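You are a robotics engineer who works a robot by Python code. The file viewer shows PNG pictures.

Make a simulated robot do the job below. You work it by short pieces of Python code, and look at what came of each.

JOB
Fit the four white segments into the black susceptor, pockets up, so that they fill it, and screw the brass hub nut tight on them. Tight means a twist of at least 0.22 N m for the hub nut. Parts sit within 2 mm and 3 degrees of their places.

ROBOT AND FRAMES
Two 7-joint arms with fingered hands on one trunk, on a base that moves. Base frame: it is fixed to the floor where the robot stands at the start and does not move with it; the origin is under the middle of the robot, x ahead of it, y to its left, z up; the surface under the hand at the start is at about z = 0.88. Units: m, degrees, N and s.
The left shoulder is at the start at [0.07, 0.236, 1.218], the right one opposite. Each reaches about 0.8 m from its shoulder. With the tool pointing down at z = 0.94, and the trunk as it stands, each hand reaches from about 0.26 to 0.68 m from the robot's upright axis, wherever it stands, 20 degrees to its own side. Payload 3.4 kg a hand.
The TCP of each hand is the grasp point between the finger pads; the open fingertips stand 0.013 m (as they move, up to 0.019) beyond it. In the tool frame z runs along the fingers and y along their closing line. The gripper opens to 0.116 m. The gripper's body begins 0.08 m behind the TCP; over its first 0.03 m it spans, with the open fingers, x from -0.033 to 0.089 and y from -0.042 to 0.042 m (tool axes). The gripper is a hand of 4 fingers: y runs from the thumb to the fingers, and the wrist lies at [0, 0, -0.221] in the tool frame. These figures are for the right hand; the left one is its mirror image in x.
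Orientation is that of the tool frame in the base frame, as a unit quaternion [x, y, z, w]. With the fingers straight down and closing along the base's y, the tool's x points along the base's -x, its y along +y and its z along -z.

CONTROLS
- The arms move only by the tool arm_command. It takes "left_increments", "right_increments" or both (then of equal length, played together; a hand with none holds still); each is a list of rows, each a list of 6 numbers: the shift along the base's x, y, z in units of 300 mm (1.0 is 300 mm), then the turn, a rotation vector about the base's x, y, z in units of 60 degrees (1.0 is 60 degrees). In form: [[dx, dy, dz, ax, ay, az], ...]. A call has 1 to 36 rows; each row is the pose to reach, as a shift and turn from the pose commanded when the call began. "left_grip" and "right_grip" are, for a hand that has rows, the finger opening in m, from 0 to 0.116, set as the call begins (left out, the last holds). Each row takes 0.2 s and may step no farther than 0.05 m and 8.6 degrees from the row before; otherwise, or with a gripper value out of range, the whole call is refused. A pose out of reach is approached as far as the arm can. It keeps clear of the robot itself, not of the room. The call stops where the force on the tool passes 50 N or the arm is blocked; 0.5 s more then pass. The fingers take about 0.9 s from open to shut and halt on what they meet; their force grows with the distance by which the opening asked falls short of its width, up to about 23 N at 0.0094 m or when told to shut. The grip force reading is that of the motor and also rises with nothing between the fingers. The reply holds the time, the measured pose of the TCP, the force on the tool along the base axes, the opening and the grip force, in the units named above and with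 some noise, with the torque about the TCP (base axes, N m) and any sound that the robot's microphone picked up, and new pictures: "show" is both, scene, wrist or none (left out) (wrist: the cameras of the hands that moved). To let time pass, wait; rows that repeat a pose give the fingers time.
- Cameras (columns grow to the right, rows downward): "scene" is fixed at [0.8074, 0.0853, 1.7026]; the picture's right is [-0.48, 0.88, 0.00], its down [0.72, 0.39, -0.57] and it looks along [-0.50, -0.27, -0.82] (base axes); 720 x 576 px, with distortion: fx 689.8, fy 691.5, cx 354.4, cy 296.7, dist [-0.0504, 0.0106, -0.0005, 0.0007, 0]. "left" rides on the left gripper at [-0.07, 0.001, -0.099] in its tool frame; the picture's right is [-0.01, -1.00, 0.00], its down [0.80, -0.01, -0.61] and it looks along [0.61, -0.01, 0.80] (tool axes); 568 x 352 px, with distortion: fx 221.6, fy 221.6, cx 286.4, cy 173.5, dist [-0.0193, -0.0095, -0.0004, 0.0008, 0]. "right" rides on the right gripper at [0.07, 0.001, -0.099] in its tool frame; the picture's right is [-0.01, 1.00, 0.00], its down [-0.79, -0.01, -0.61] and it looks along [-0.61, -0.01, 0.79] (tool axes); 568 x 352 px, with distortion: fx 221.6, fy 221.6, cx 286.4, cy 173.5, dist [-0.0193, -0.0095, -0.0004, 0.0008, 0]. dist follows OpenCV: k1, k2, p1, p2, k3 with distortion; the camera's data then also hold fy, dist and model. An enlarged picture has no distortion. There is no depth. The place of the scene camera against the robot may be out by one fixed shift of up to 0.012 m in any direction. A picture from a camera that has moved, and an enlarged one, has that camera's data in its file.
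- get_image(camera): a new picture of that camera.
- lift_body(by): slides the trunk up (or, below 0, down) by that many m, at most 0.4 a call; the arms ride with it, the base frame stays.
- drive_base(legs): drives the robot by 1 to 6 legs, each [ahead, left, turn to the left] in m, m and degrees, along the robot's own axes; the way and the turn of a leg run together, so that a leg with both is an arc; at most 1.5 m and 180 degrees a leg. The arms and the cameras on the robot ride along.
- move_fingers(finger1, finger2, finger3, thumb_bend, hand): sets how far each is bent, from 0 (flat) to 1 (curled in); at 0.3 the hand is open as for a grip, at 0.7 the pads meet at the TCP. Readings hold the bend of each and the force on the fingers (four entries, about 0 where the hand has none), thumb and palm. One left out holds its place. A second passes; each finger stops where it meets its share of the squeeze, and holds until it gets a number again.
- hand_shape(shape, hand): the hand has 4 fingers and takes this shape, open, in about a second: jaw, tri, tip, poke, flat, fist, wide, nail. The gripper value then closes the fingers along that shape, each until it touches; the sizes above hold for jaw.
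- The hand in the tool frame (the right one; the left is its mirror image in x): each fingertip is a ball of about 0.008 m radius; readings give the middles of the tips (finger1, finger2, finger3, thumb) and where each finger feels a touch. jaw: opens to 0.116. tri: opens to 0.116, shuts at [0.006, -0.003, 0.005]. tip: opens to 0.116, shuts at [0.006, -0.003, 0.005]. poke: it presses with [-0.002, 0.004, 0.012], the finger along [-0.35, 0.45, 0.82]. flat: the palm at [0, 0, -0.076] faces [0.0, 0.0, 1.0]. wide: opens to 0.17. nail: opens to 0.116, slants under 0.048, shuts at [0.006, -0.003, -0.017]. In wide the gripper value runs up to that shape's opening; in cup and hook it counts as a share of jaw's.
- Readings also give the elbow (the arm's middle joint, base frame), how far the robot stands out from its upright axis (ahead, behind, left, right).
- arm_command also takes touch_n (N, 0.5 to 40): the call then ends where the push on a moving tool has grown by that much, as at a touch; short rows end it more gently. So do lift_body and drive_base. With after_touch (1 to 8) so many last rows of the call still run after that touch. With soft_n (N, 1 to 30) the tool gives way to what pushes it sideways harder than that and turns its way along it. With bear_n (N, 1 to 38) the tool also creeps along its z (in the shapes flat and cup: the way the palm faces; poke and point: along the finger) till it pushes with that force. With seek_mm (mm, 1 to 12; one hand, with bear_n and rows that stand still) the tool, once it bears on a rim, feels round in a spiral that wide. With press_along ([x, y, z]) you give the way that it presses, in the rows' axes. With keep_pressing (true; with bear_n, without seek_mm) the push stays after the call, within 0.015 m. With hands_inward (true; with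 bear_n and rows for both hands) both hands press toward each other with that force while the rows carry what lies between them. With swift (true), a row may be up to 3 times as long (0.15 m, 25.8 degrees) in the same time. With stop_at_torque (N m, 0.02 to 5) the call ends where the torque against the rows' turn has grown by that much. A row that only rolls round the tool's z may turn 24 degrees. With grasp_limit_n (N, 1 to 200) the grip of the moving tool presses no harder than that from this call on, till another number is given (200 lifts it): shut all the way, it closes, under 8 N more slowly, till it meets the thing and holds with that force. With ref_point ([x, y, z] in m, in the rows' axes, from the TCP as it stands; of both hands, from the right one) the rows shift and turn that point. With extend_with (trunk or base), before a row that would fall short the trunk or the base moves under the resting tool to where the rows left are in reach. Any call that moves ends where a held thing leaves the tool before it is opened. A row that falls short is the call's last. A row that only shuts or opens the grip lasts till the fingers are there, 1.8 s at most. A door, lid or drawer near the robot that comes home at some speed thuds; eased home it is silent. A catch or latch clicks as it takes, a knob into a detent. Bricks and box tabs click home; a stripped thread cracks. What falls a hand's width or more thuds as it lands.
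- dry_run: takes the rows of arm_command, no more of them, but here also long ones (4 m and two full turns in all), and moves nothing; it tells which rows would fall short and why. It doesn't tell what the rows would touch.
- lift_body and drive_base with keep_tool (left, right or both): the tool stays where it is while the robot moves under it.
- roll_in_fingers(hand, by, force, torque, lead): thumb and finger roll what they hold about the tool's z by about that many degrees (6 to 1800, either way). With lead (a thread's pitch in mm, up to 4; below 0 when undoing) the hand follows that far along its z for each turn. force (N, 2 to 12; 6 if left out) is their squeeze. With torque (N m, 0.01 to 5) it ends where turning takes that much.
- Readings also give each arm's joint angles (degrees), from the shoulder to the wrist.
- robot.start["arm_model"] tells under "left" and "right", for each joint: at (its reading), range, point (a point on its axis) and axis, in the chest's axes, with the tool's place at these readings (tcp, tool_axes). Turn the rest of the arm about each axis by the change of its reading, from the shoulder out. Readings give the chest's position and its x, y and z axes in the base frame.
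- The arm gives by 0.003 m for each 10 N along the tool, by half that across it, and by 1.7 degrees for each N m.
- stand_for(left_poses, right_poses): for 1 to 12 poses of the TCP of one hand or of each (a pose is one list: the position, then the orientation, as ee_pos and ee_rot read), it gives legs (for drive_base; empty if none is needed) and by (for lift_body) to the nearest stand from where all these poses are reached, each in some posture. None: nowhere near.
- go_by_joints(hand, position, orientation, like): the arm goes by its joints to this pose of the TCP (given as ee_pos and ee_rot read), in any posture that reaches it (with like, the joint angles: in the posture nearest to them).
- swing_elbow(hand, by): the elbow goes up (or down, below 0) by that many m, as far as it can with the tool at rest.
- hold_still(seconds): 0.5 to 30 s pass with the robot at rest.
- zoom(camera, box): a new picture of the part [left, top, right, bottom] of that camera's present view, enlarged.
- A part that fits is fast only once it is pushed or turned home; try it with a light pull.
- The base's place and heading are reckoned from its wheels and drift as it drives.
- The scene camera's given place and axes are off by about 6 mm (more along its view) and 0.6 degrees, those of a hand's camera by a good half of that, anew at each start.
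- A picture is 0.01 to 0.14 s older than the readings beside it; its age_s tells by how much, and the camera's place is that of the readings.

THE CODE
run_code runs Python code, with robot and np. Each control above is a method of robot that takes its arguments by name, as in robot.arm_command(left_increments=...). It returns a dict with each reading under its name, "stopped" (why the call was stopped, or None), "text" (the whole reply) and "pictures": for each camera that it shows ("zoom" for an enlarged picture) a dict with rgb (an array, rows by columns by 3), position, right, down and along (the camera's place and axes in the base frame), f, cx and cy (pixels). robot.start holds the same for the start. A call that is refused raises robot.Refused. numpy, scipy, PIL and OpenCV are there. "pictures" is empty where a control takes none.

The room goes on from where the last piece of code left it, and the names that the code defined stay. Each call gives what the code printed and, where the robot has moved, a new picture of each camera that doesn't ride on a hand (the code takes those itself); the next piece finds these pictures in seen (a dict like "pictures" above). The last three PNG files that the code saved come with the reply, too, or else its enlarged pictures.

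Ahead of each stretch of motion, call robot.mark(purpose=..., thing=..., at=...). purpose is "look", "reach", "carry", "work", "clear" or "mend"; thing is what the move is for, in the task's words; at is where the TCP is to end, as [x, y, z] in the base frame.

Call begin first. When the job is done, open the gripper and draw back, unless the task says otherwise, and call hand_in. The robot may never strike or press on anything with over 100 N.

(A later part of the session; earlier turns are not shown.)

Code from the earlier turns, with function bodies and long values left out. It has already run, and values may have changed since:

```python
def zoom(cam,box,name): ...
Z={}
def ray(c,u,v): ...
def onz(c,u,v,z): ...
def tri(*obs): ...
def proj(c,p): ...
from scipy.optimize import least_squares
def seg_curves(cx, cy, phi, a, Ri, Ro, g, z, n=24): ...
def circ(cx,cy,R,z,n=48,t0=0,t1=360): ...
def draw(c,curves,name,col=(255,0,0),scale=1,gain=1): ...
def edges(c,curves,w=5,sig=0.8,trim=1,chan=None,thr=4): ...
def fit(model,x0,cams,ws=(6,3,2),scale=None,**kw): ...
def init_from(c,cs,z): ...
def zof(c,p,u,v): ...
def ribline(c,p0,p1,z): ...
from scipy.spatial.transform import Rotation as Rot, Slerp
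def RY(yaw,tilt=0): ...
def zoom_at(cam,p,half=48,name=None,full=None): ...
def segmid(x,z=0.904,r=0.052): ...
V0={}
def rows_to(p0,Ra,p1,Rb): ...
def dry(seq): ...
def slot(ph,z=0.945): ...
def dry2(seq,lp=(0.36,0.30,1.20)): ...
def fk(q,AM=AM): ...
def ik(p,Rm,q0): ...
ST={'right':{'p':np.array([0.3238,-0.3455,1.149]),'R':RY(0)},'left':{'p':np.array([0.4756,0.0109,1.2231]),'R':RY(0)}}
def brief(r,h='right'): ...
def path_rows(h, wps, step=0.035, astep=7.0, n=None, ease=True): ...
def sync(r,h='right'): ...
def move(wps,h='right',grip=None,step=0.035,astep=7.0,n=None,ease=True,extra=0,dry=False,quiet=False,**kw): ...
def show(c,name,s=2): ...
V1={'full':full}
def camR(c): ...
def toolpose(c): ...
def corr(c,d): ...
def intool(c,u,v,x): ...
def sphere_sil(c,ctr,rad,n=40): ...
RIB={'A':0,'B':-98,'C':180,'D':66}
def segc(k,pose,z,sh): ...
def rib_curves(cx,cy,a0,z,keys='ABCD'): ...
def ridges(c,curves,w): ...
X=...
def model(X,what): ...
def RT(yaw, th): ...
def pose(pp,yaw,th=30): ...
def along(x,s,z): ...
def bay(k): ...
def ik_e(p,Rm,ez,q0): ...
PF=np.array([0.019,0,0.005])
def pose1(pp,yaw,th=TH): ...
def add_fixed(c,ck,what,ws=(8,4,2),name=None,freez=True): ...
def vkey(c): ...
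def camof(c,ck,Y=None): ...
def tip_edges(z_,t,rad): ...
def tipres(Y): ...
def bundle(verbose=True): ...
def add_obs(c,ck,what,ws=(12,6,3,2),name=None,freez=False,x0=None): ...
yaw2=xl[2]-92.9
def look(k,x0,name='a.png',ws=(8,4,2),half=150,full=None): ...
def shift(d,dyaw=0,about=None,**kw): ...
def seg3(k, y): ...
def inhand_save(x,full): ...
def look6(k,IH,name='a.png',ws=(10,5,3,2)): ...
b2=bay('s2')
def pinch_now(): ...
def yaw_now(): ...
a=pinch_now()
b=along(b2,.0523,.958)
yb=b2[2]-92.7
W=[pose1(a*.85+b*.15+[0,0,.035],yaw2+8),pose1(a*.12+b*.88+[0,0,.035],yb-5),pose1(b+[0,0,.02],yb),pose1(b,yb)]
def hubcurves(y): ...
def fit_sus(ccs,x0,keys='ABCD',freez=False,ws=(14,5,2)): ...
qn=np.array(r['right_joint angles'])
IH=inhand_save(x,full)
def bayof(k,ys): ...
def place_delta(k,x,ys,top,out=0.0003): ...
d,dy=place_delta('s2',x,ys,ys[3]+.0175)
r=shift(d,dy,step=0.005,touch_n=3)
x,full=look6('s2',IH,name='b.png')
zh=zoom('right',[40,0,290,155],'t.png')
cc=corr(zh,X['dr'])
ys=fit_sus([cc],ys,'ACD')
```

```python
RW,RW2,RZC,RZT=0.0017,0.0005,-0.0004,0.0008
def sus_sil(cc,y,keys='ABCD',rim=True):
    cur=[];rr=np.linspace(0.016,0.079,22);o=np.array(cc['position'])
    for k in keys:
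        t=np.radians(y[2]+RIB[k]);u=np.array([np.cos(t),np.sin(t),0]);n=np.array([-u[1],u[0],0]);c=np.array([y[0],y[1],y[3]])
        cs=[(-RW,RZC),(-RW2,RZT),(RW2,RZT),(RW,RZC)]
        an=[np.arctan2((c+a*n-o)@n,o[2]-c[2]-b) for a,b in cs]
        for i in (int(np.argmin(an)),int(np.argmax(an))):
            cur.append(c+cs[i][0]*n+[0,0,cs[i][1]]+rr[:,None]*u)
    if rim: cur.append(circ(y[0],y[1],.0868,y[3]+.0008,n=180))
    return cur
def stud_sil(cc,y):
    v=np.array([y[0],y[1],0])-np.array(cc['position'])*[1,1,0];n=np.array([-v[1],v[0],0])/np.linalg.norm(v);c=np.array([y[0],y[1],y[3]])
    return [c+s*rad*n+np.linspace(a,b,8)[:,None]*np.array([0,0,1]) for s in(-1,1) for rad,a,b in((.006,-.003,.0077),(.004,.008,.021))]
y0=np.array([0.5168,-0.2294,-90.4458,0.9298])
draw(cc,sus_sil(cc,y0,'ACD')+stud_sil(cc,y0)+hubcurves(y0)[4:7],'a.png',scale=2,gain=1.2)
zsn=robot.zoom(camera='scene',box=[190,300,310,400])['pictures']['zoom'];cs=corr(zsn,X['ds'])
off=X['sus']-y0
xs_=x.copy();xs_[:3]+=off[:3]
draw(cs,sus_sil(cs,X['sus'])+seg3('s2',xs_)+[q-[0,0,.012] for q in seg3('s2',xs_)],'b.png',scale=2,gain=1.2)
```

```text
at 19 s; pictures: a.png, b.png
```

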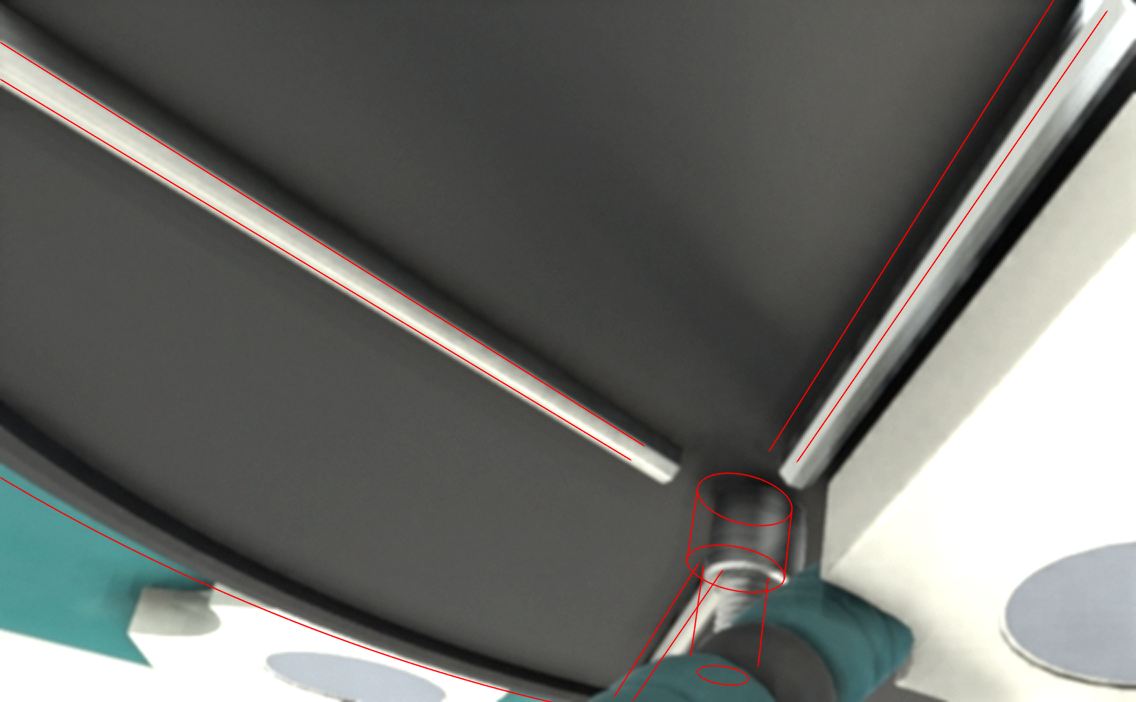

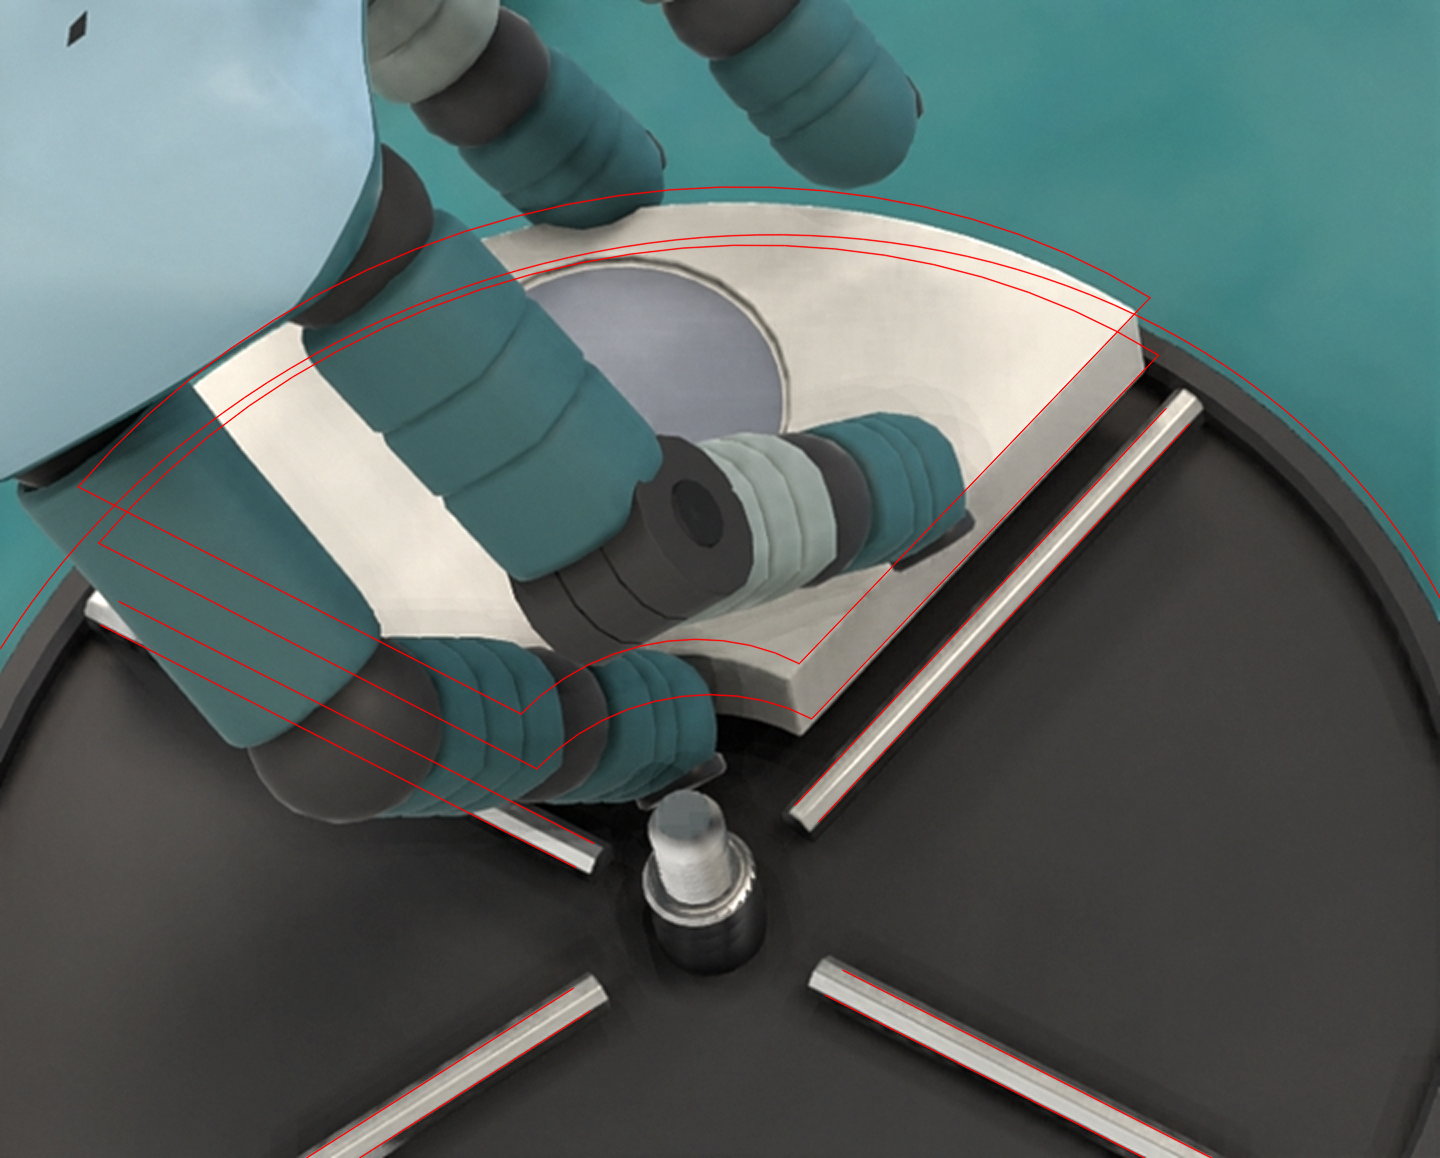

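```python
SP=np.array([0.0017,0.0005,-0.0004,0.0008,0.0862,0.0005,0.0060]) # rib half widths, heights, rim R, rim z, collar R
def sus_model(cc,y,sp=None,keys='ABCD'):
    sp=SP if sp is None else sp
    cur=[];rr=np.linspace(0.016,0.079,22);o=np.array(cc['position']);c=np.array([y[0],y[1],y[3]])
    for k in keys:
        t=np.radians(y[2]+RIB[k]);u=np.array([np.cos(t),np.sin(t),0]);n=np.array([-u[1],u[0],0])
        cs=[(-sp[0],sp[2]),(-sp[1],sp[3]),(sp[1],sp[3]),(sp[0],sp[2])]
        an=[np.arctan2((c+a*n-o)@n,o[2]-c[2]-b) for a,b in cs]
        for i in (int(np.argmin(an)),int(np.argmax(an))):
            cur.append(c+cs[i][0]*n+[0,0,cs[i][1]]+rr[:,None]*u)
    # far side of the rim's outer top edge
    v=c[:2]-o[:2];a0=np.degrees(np.arctan2(v[1],v[0]));D=np.linalg.norm(v)
    half=np.degrees(np.arccos(max(-1,-sp[4]/D))) -8
    cur.append(circ(y[0],y[1],sp[4],y[3]+sp[5],n=90,t0=a0-min(half,150),t1=a0+min(half,150)))
    return cur
def robust(f,x0,xs,fs=0.5): return least_squares(f,x0,loss='cauchy',f_scale=fs,x_scale=xs)
def eres(cc,cu,e):
    if not e: return np.zeros(0)
    pts=np.array([cu[i][j] for i,j,p,n in e]);return ((proj(cc,pts)-np.array([a[2] for a in e]))*np.array([a[3] for a in e])).sum(1)
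green=lambda im: im.mean(2)+0.0
# shape from the scene and the first hand views
cams=[corr(Z['hub'],X['ds']),corr(Z['rimf'],X['ds']),corr(Z['sus'],X['ds']),camof(V0['sus'],'dr'),camof(V1['sus'],'dr')]
v=np.r_[SP[:6],X['sus'][:3],X['sus'][:3],X['sus'][:3]];z0=X['sus'][3]
def yv(v,i): j=6+3*[0,0,0,1,2][i];return np.r_[v[j:j+3],z0]
for w in (5,3,2):
    E=[edges(c,sus_model(c,yv(v,i),v),w=w,thr=2.5) for i,c in enumerate(cams)]
    s=robust(lambda v:np.concatenate([eres(c,sus_model(c,yv(v,i),v),E[i]) for i,c in enumerate(cams)]+[(v[:6]-SP[:6])/0.001]),v,np.r_[[.001]*6,[.001,.001,1]*3]);v=s.x
print(v*1000,np.median(np.abs(s.fun)));SP[:6]=v[:6];YS=yv(v,0)
draw(cams[4],sus_model(cams[4],yv(v,4)),'c.png',scale=2)
def relfit(k,x,yh,ch_seg,ch_sus,cs,keys='ABCD',names=('a.png','b.png'),wss=(10,5,3,2)):
    # x: segment (6) in hand-camera coordinates; yh: susceptor there. The scene sees the susceptor at YS
    x=np.array(x,float);v=np.r_[x,yh,YS[:3]]
    def to_scene(v):
        x,yh,ysn=v[:6],v[6:10],v[10:13];da=np.radians(ysn[2]-yh[2]);Rz=np.array([[np.cos(da),-np.sin(da)],[np.sin(da),np.cos(da)]])
        return np.r_[ysn[:2]+Rz@(x[:2]-yh[:2]),x[2]+np.degrees(da),x[3]-yh[3]+YS[3],x[4:]]
    def models(v):
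        m=[(ch_seg,seg3(k,v[:6]))]+[(c,sus_model(c,v[6:10],keys=keys)) for c in ch_sus]
        if cs is not None: m+=[(cs,seg3(k,to_scene(v))),(cs,sus_model(cs,np.r_[v[10:13],YS[3]]))]
        return m
    v0=v.copy();sg=np.r_[[.003,.003,2,.002,1,1],[.003,.003,.5,.001],[.0005,.0005,.2]]
    for w in wss:
        E=[edges(c,cu,w=(min(w,3) if i==0 or i==len(ch_sus)+2 else w),thr=3) for i,(c,cu) in enumerate(models(v))]
        s=robust(lambda v:np.concatenate([eres(c,cu,e) for (c,cu),e in zip(models(v),E)]+[(v-v0)/sg*.5]),v,sg,fs=max(.5,w/4));v=s.x
    m=models(v);print('seg',v[:6],'sus',v[6:10],'inliers',[(int((np.abs(eres(c,cu,e))<.7).sum()),len(e)) for (c,cu),e in zip(m,E)])
    draw(ch_sus[0],m[0][1]+m[1][1]+stud_sil(ch_sus[0],v[6:10]),names[0],scale=2,gain=1.2)
    if cs is not None: draw(cs,m[-1][1]+m[-2][1],names[1],scale=2)
    return v[:6],v[6:10]
zseg=corr(zoom_at('right',along(x,.05,x[3]),150,None,full),X['dr'])
x2,yh=relfit('s2',x,np.array([0.5149,-0.2303,-90.5,0.9298]),zseg,[cc],cs,keys='ACD')
place_delta('s2',x2,yh,yh[3]+.0115)
```

```text
[     1.6818      1.0657     -1.2921      0.2355     85.6227      0.0549
    514.5979   -227.0396 -90718.2091    515.5872   -226.5287 -90650.2934
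    516.6963   -223.7883 -90761.7676] 0.2012984194805907
seg [   0.5159   -0.2307 -139.8143    0.9484   -0.0251    0.1122] sus [  0.5147  -0.2291 -90.7023   0.9311] inliers [(51, 57), (89, 110), (30, 33), (112, 118)]
delta mm [-1.4  1.3 -5.8] dyaw 0.11
at 19 s; pictures: c.png, a.png, b.png
```

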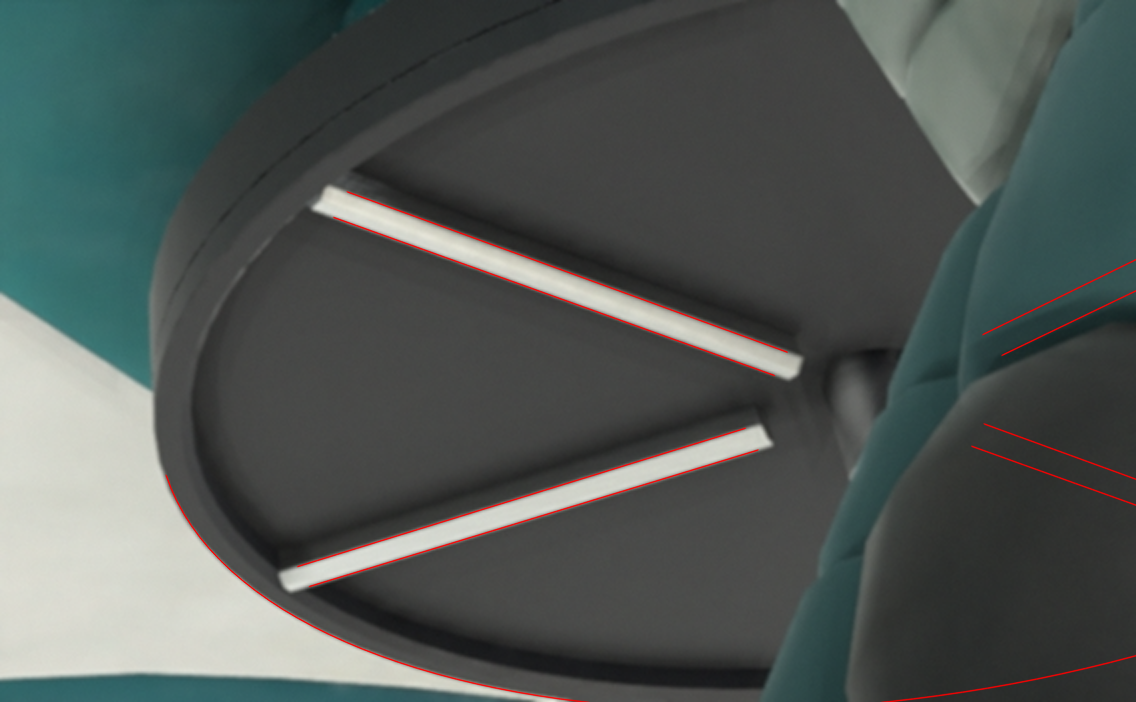

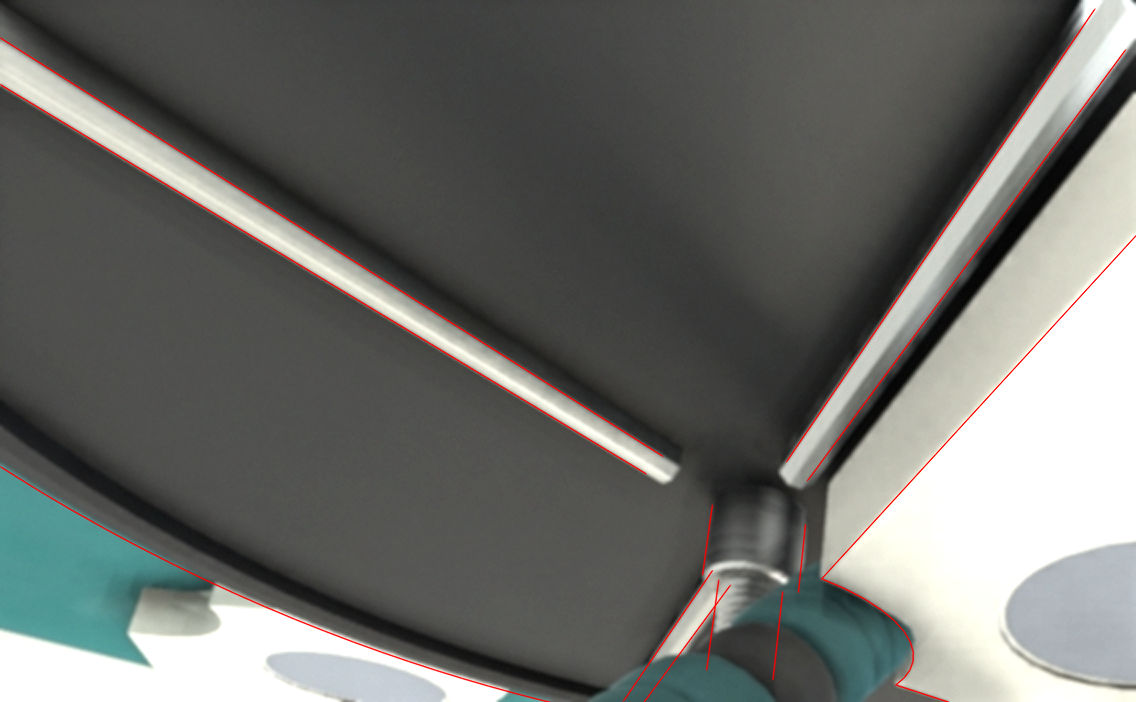

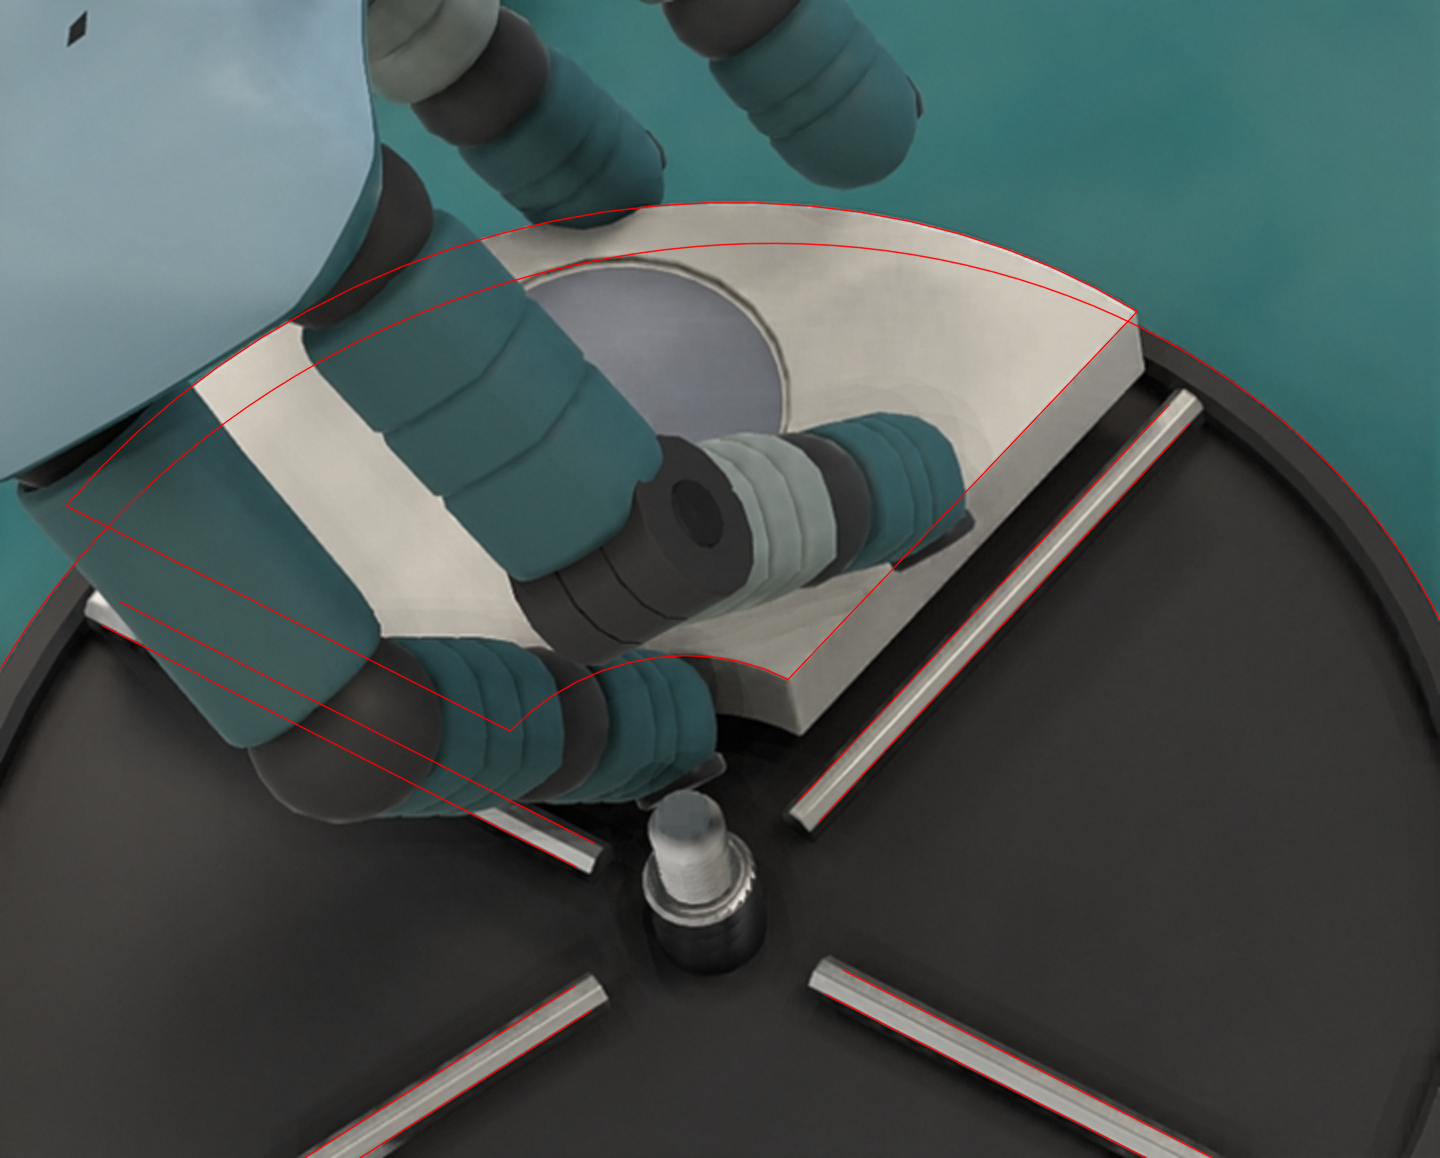

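```python
IH=inhand_save(x2,full)
p=ST['right']['p'];Rm=ST['right']['R']
r=move([(p+[-.0014,.0013,-.002],Rm),(p+[-.0014,.0013,-.0075],Rm)],step=0.002,ease=False,touch_n=2)
def measure(k,IH,yh,keys='ABCD',box=None,sbox=(190,300,310,400),**kw):
    x,full=look6(k,IH,name=None)
    zseg=corr(zoom_at('right',along(x,.05,x[3]),150,None,full),X['dr'])
    u,v=proj(corr(full,X['dr']),[yh[0],yh[1],yh[3]]);box=box or ([40,0,290,155] if u<284 else [280,0,530,155])
    ch=corr(robot.zoom(camera='right',box=box)['pictures']['zoom'],X['dr'])
    cs=corr(robot.zoom(camera='scene',box=list(sbox))['pictures']['zoom'],X['ds']) if sbox else None
    x,yh=relfit(k,x,yh,zseg,[ch],cs,keys=keys,**kw)
    b=bayof(k,yh);ph=np.radians(b[2]);dv=(along(x,.0513,0)-along(b,.0513,0))[:2]
    print('offset out %.1f  side %.1f  top over rim %.1f  yaw %.2f'%(1000*dv@[np.cos(ph),np.sin(ph)],1000*dv@[-np.sin(ph),np.cos(ph)],1000*(x[3]-yh[3]),(x[2]-b[2]+180)%360-180))
    return x,yh,full
x,yh,full=measure('s2',IH,yh,keys='AD')
```

```text
t 20.7 stop None pos [0.4713, -0.2486, 0.9541] yaw -232.05 z-axis [-0.3539  0.4492 -0.8204] F [0.4, -0.2, 0.2] M [0.01, 0.0, 0.01]
  open 0.0478 gf 3.5 ff [5.3, 0.0, 0.0, 0.1, 5.3, 0.0] bend [0.51, 0.59, 0.59, 0.52] 
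  tips [[0.0191, 0.0359, 0.0045], [-0.019, 0.0245, 0.0038], [-0.0195, -0.0252, 0.0038], [0.019, -0.0349, 0.0049]] 
  q [-65.4, 141.3, 31.3, 74.6, -22.2, 75.4, -36.0]
  > right_touch: [[0.0184, 0.0292, 0.0048], -, -, [0.0191, -0.0296, 0.0056]]
  > right joints allow a turn about the tool's z of: [210.0, -130.0]
s2 expected [   0.5155   -0.2286 -139.8642    0.9418    0.        0.    ] 
   found [   0.5154   -0.2288 -139.8063    0.9416    0.0786    0.0697] med 0.11 n 57
seg [   0.5153   -0.2287 -139.8006    0.9415    0.0273    0.0569] sus [  0.5155  -0.229  -90.728    0.9317] inliers [(52, 56), (56, 68), (25, 28), (90, 107)]
offset out -0.1  side -0.4  top over rim 9.8  yaw -0.07
at 21 s; pictures: scene, a.png, b.png
```

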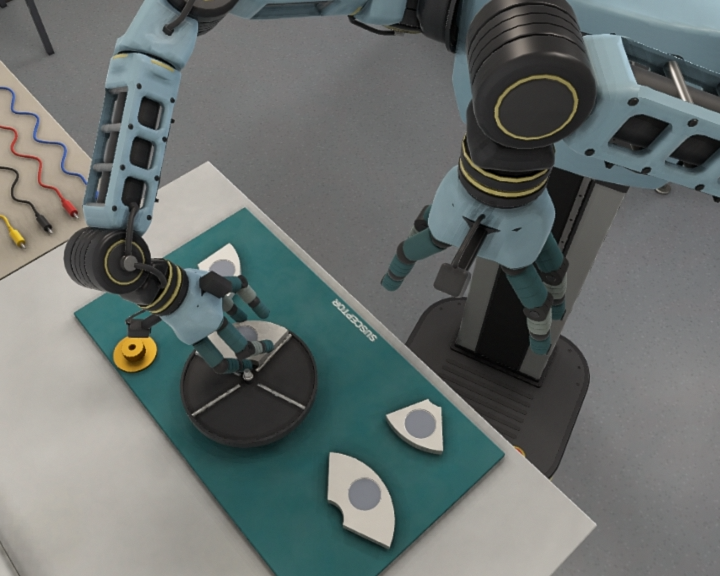

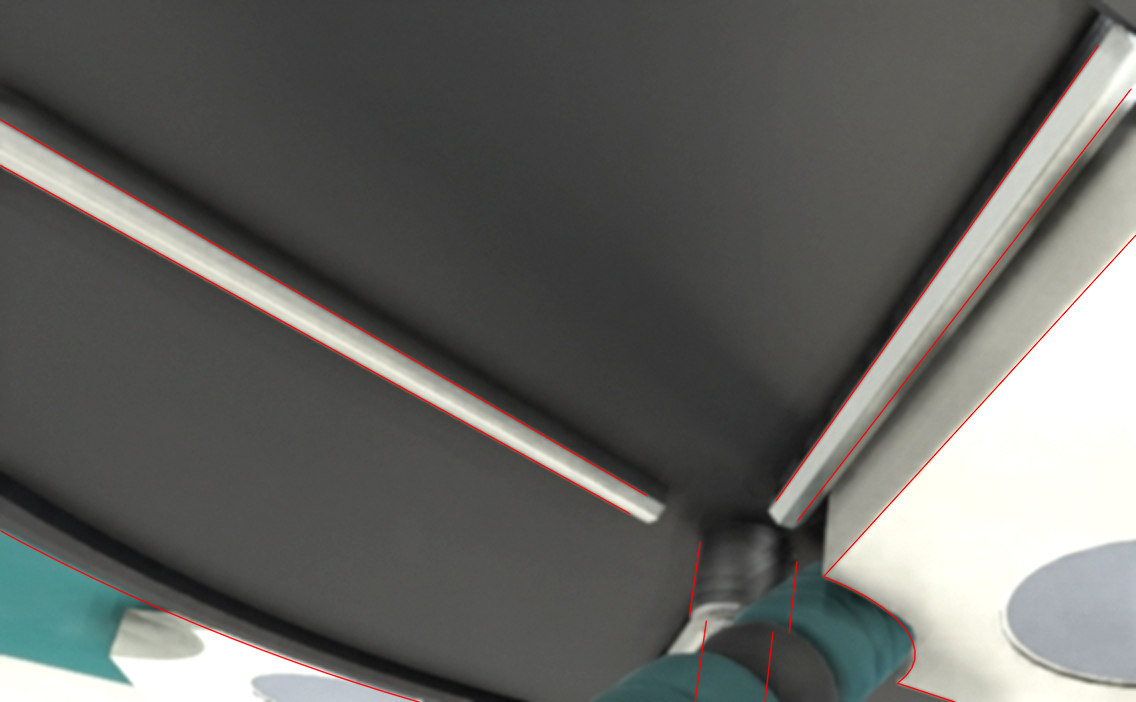

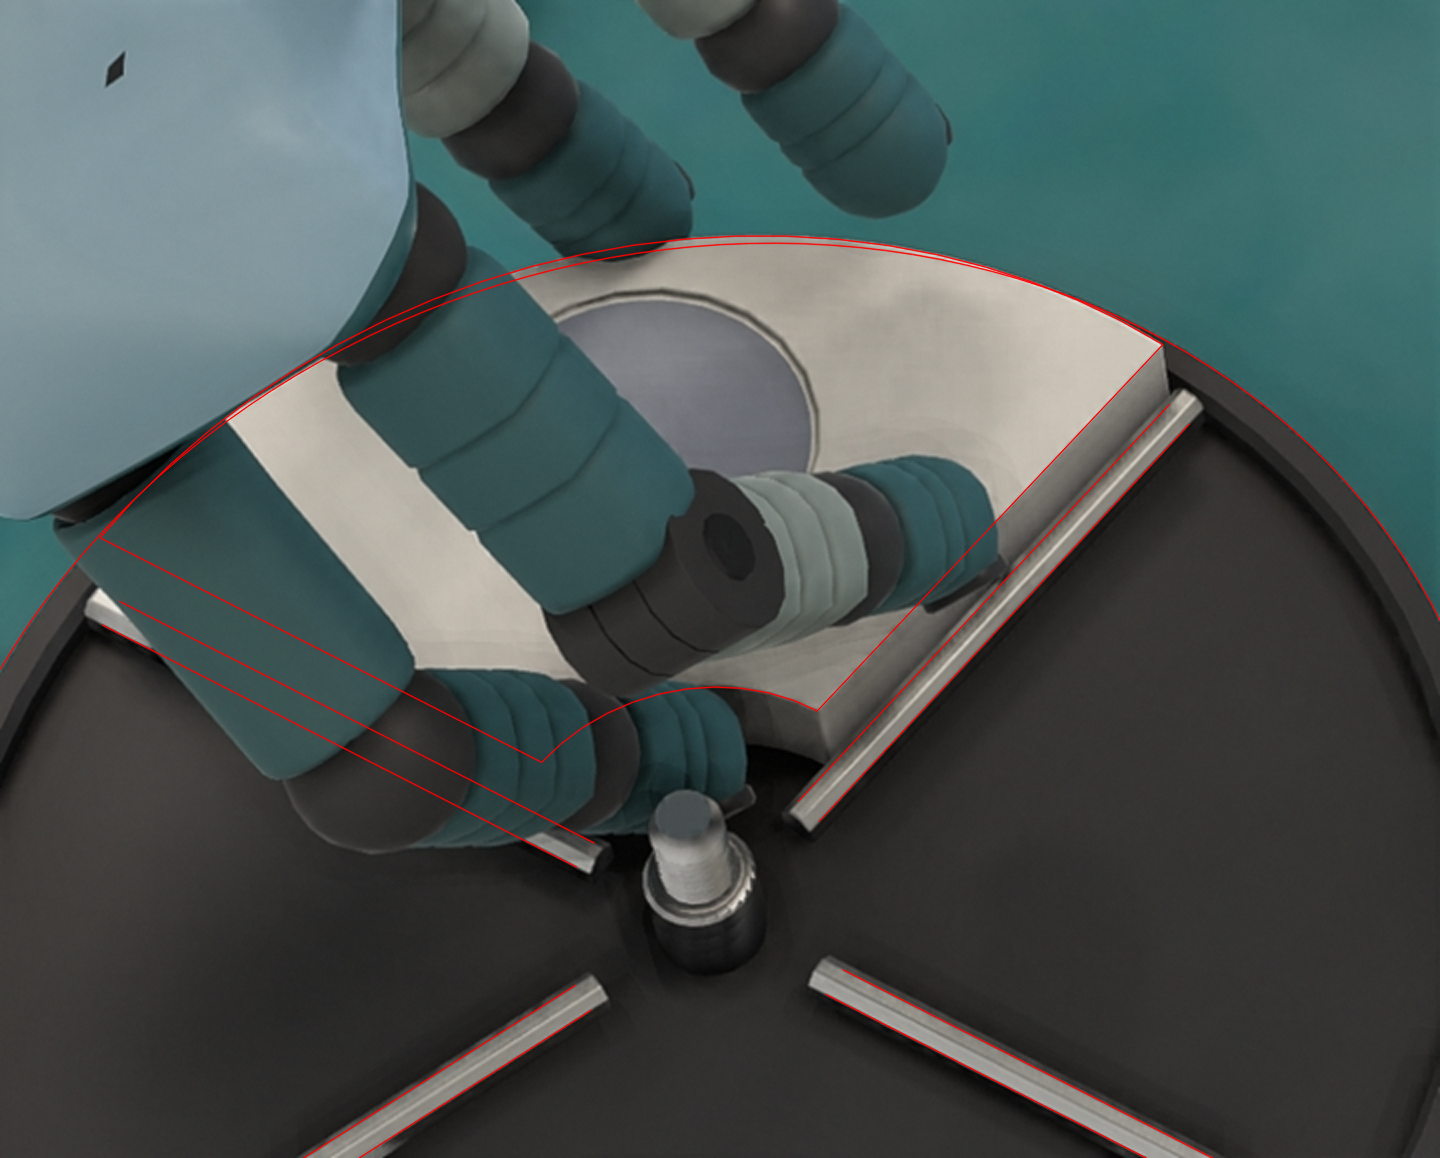

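```python
u=np.array([np.cos(np.radians(b2[2])),np.sin(np.radians(b2[2])),0])
robot.mark(purpose='clear',thing='white segment (98 degrees)',at=[float(v) for v in ST['right']['p']+[0,0,.05]])
r=shift(u*0.0008,n=1,grip=0.061)
x,yh,full=measure('s2',IH,yh,keys='AD')
```

```text
t 22.2 stop None pos [0.4686, -0.2519, 0.9532] yaw -232.25 z-axis [-0.3553  0.449  -0.8198] F [-4.3, -3.3, -1.2] M [-0.09, 0.09, -0.08]
  open 0.0619 gf 0.1 ff [0.0, 0.1, 0.1, 0.0, 4.9, 0.1] bend [0.49, 0.49, 0.49, 0.48] 
  tips [[0.0196, 0.039, 0.0045], [-0.0187, 0.0377, 0.0048], [-0.0188, -0.0374, 0.0057], [0.0184, -0.0401, 0.0051]] 
  q [-65.3, 141.1, 31.1, 74.8, -22.4, 75.4, -35.9]
  > right_touch: [-, -, -, [0.0175, -0.0472, 0.0047]]
  > right joints allow a turn about the tool's z of: [210.0, -130.0]
s2 expected [   0.514    -0.2325 -139.9554    0.9413    0.        0.    ] 
   found [   0.517    -0.2338 -140.5874    0.9411    0.1964    1.8329] med 0.30 n 49
seg [   0.5166   -0.2327 -140.3446    0.9408    0.2192    1.2999] sus [  0.5161  -0.2294 -90.7191   0.931 ] inliers [(45, 50), (70, 73), (7, 11), (88, 104)]
offset out 1.8  side 2.3  top over rim 9.8  yaw -0.63
at 22 s; pictures: scene, a.png, b.png
```

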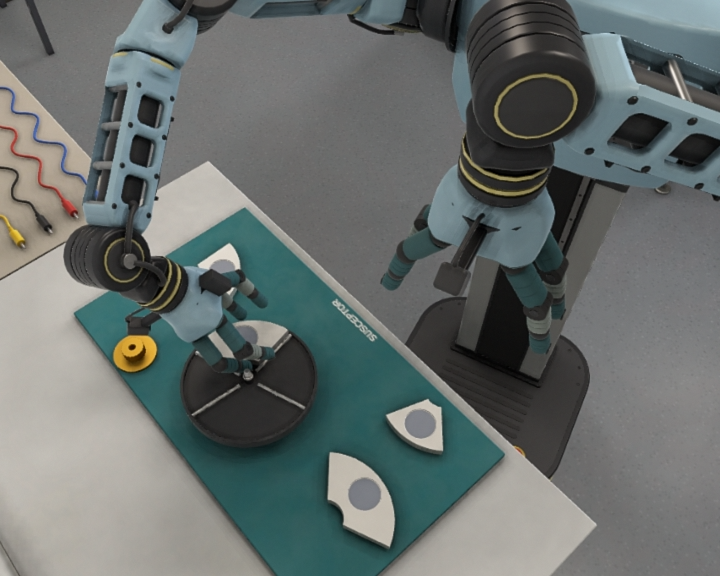

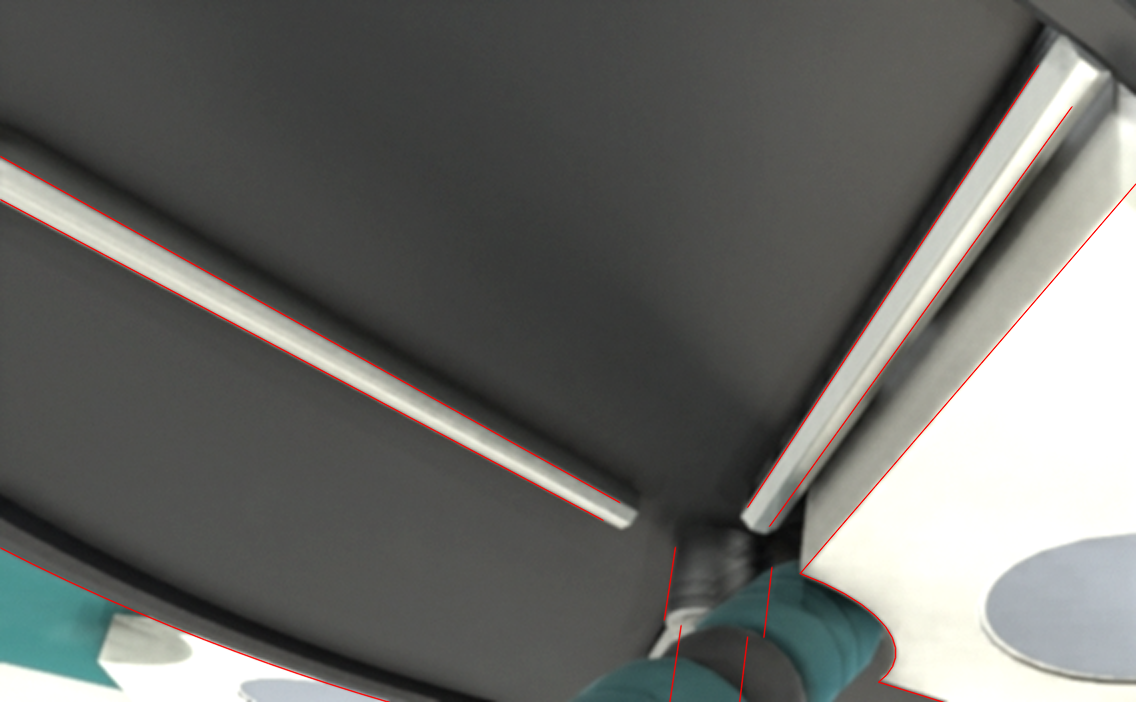

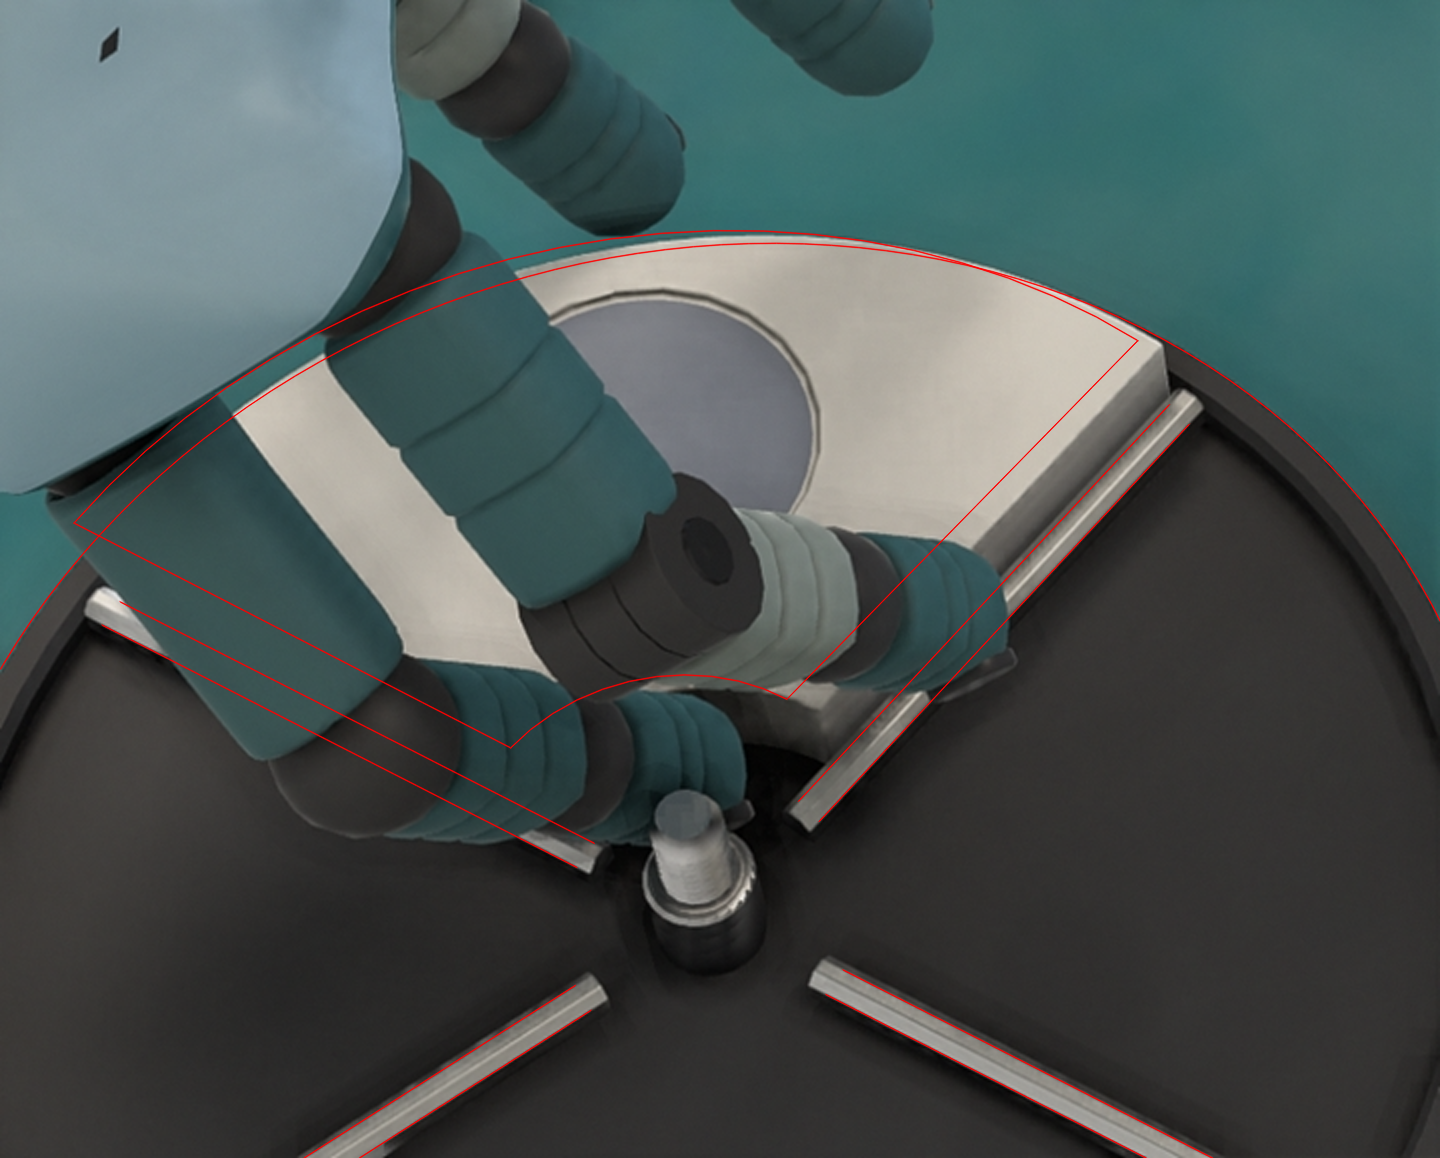

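```python
def go_hover(k,yaw,zh=1.0,zend=0.93,grip=0.069,**kw):
    a=pinch_now();y0=yaw_now();y0+=360*round((kw.pop('y0',y0)-y0)/360);b=along(X[k],.0513,zend)
    W=[pose1([a[0],a[1],zh-0.012],y0),pose1(np.r_[(a*.85+b*.15)[:2],zh+.005],y0*.88+yaw*.12),pose1(np.r_[(a*.5+b*.5)[:2],zh+.005],y0*.5+yaw*.5),pose1(np.r_[(a*.08+b*.92)[:2],zh-.015],y0*.06+yaw*.94),pose1(b+[0,0,.03],yaw),pose1(b,yaw)]
    return W
r=shift(u*0.0007+[0,0,0.03],step=0.01,ease=False,quiet=True);print(r['right_wrist_force'],r['right_finger forces'])
yaw1=X['s1b'][2]-92.9
robot.mark(purpose='reach',thing='white segment (82 degrees)',at=[float(v) for v in pose1(along(X['s1b'],.0513,.897),yaw1)[0]])
W=go_hover('s1b',yaw1,y0=128)
move(W,dry=True)
r=move(W,step=0.025,astep=6,grip=0.069)
x,pin,full=look('s1b',np.r_[X['s1b'],.9],ws=(16,8,4,2))
zs2=zoom('scene',[190,300,310,400],'b.png');cs=corr(zs2,X['ds'])
b=bayof('s2',YS)
for zt in (.008,.009,.010):
    y,med,n=fit(lambda y:segc('s2',y,YS[3]+zt,X['sh']),b,[cs],ws=(8,4,2));print(zt,y-b,med,n)
```

```text
[-0.7, 0.5, 0.1] [0.0, 0.0, 0.1, 0.1, 0.0, 0.1]
19 every row is in reach
t 29.0 stop None pos [0.3856, -0.3659, 0.9455] yaw 27.65 z-axis [ 0.5083  0.2718 -0.8171] F [0.1, 0.1, 0.5] M [0.02, 0.0, -0.01]
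  open 0.0693 gf 0.2 ff [0.0, 0.0, 0.0, 0.0, 0.0, 0.0] bend [0.46, 0.46, 0.47, 0.46] 
  tips [[0.0187, 0.0418, 0.0046], [-0.0189, 0.0423, 0.0046], [-0.0192, -0.042, 0.0054], [0.0184, -0.042, 0.005]] 
  q [2.5, 127.1, -44.2, 132.0, -24.2, 4.4, 28.3]
  > right joints allow a turn about the tool's z of: [240.0, -250.0]
s1b [  0.4018  -0.4149 120.2711   0.8997] med 0.11 n 57 pinch in segment s,t,z mm [53.1  2.6 30. ]
b.png (579, 720, 3) 3981.8 964.8 -19.1
0.008 [-0.001  -0.0004 -0.028 ] 0.16766688903207205 60
0.009 [-0.0006  0.     -0.0279] 0.06363957197371839 60
0.01 [-0.0001  0.0005 -0.028 ] 0.18359498903958638 60
at 29 s; pictures: scene, a.png, b.png
```

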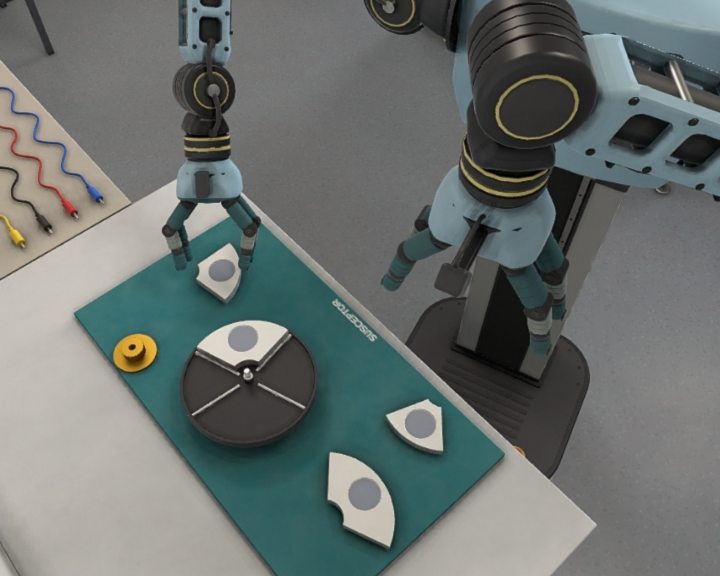

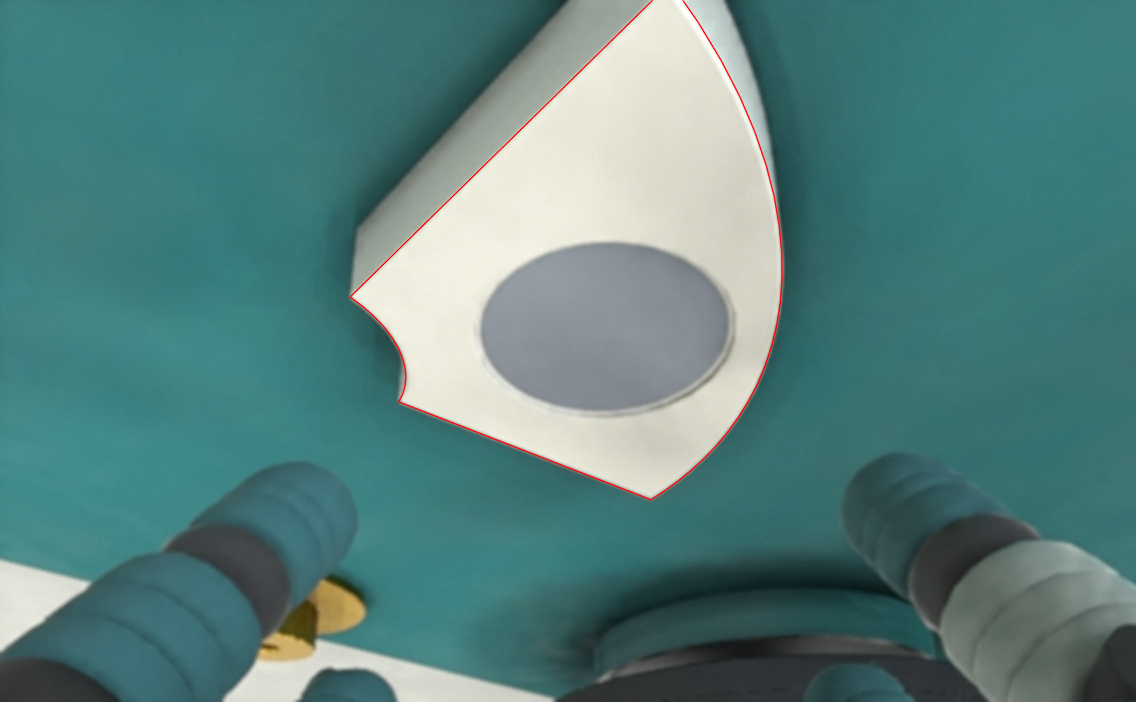

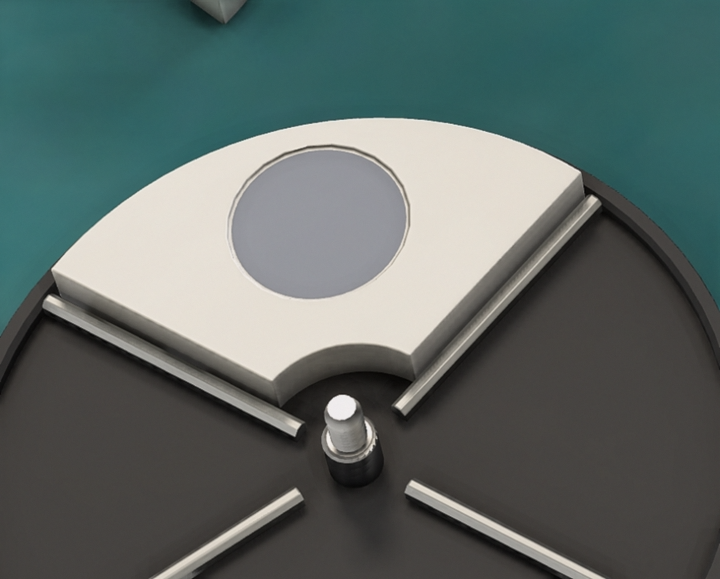

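```python
def descend(k,x,pin,dyaw_rel=-92.9,d=0.0026):
    dv=along(x,.0513,x[3]-d)-pin;dy=(x[2]+dyaw_rel-yaw_now()+180)%360-180
    Rz=Rot.from_euler('z',dy,degrees=True).as_matrix();c=pinch_now();p=ST['right']['p'];Rm=Rz@ST['right']['R']
    pe=c+Rz@(p-c)+dv
    return move([(pe-[0,0,dv[2]*.5],Rm),(pe,Rm)],step=0.008,touch_n=3)
r=descend('s1b',x,pin)
x,pin,full=look('s1b',x)
```

```text
t 30.8 stop None pos [0.3889, -0.3661, 0.9123] yaw 27.62 z-axis [ 0.5089  0.27   -0.8174] F [0.2, -0.2, -0.1] M [0.0, 0.0, -0.02]
  open 0.0693 gf 0.1 ff [0.0, 0.1, 0.0, 0.0, 0.0, 0.0] bend [0.46, 0.46, 0.47, 0.46] 
  tips [[0.0187, 0.0418, 0.0046], [-0.0189, 0.0423, 0.0046], [-0.0192, -0.042, 0.0054], [0.0184, -0.042, 0.005]] 
  q [-5.0, 121.8, -41.0, 128.9, -25.5, 0.6, 27.0]
  > right joints allow a turn about the tool's z of: [330.0, -330.0]
s1b [  0.4013  -0.4154 120.2926   0.8999] med 0.13 n 57 pinch in segment s,t,z mm [51.6 -0.7 -2.4]
at 31 s; pictures: scene, a.png
```

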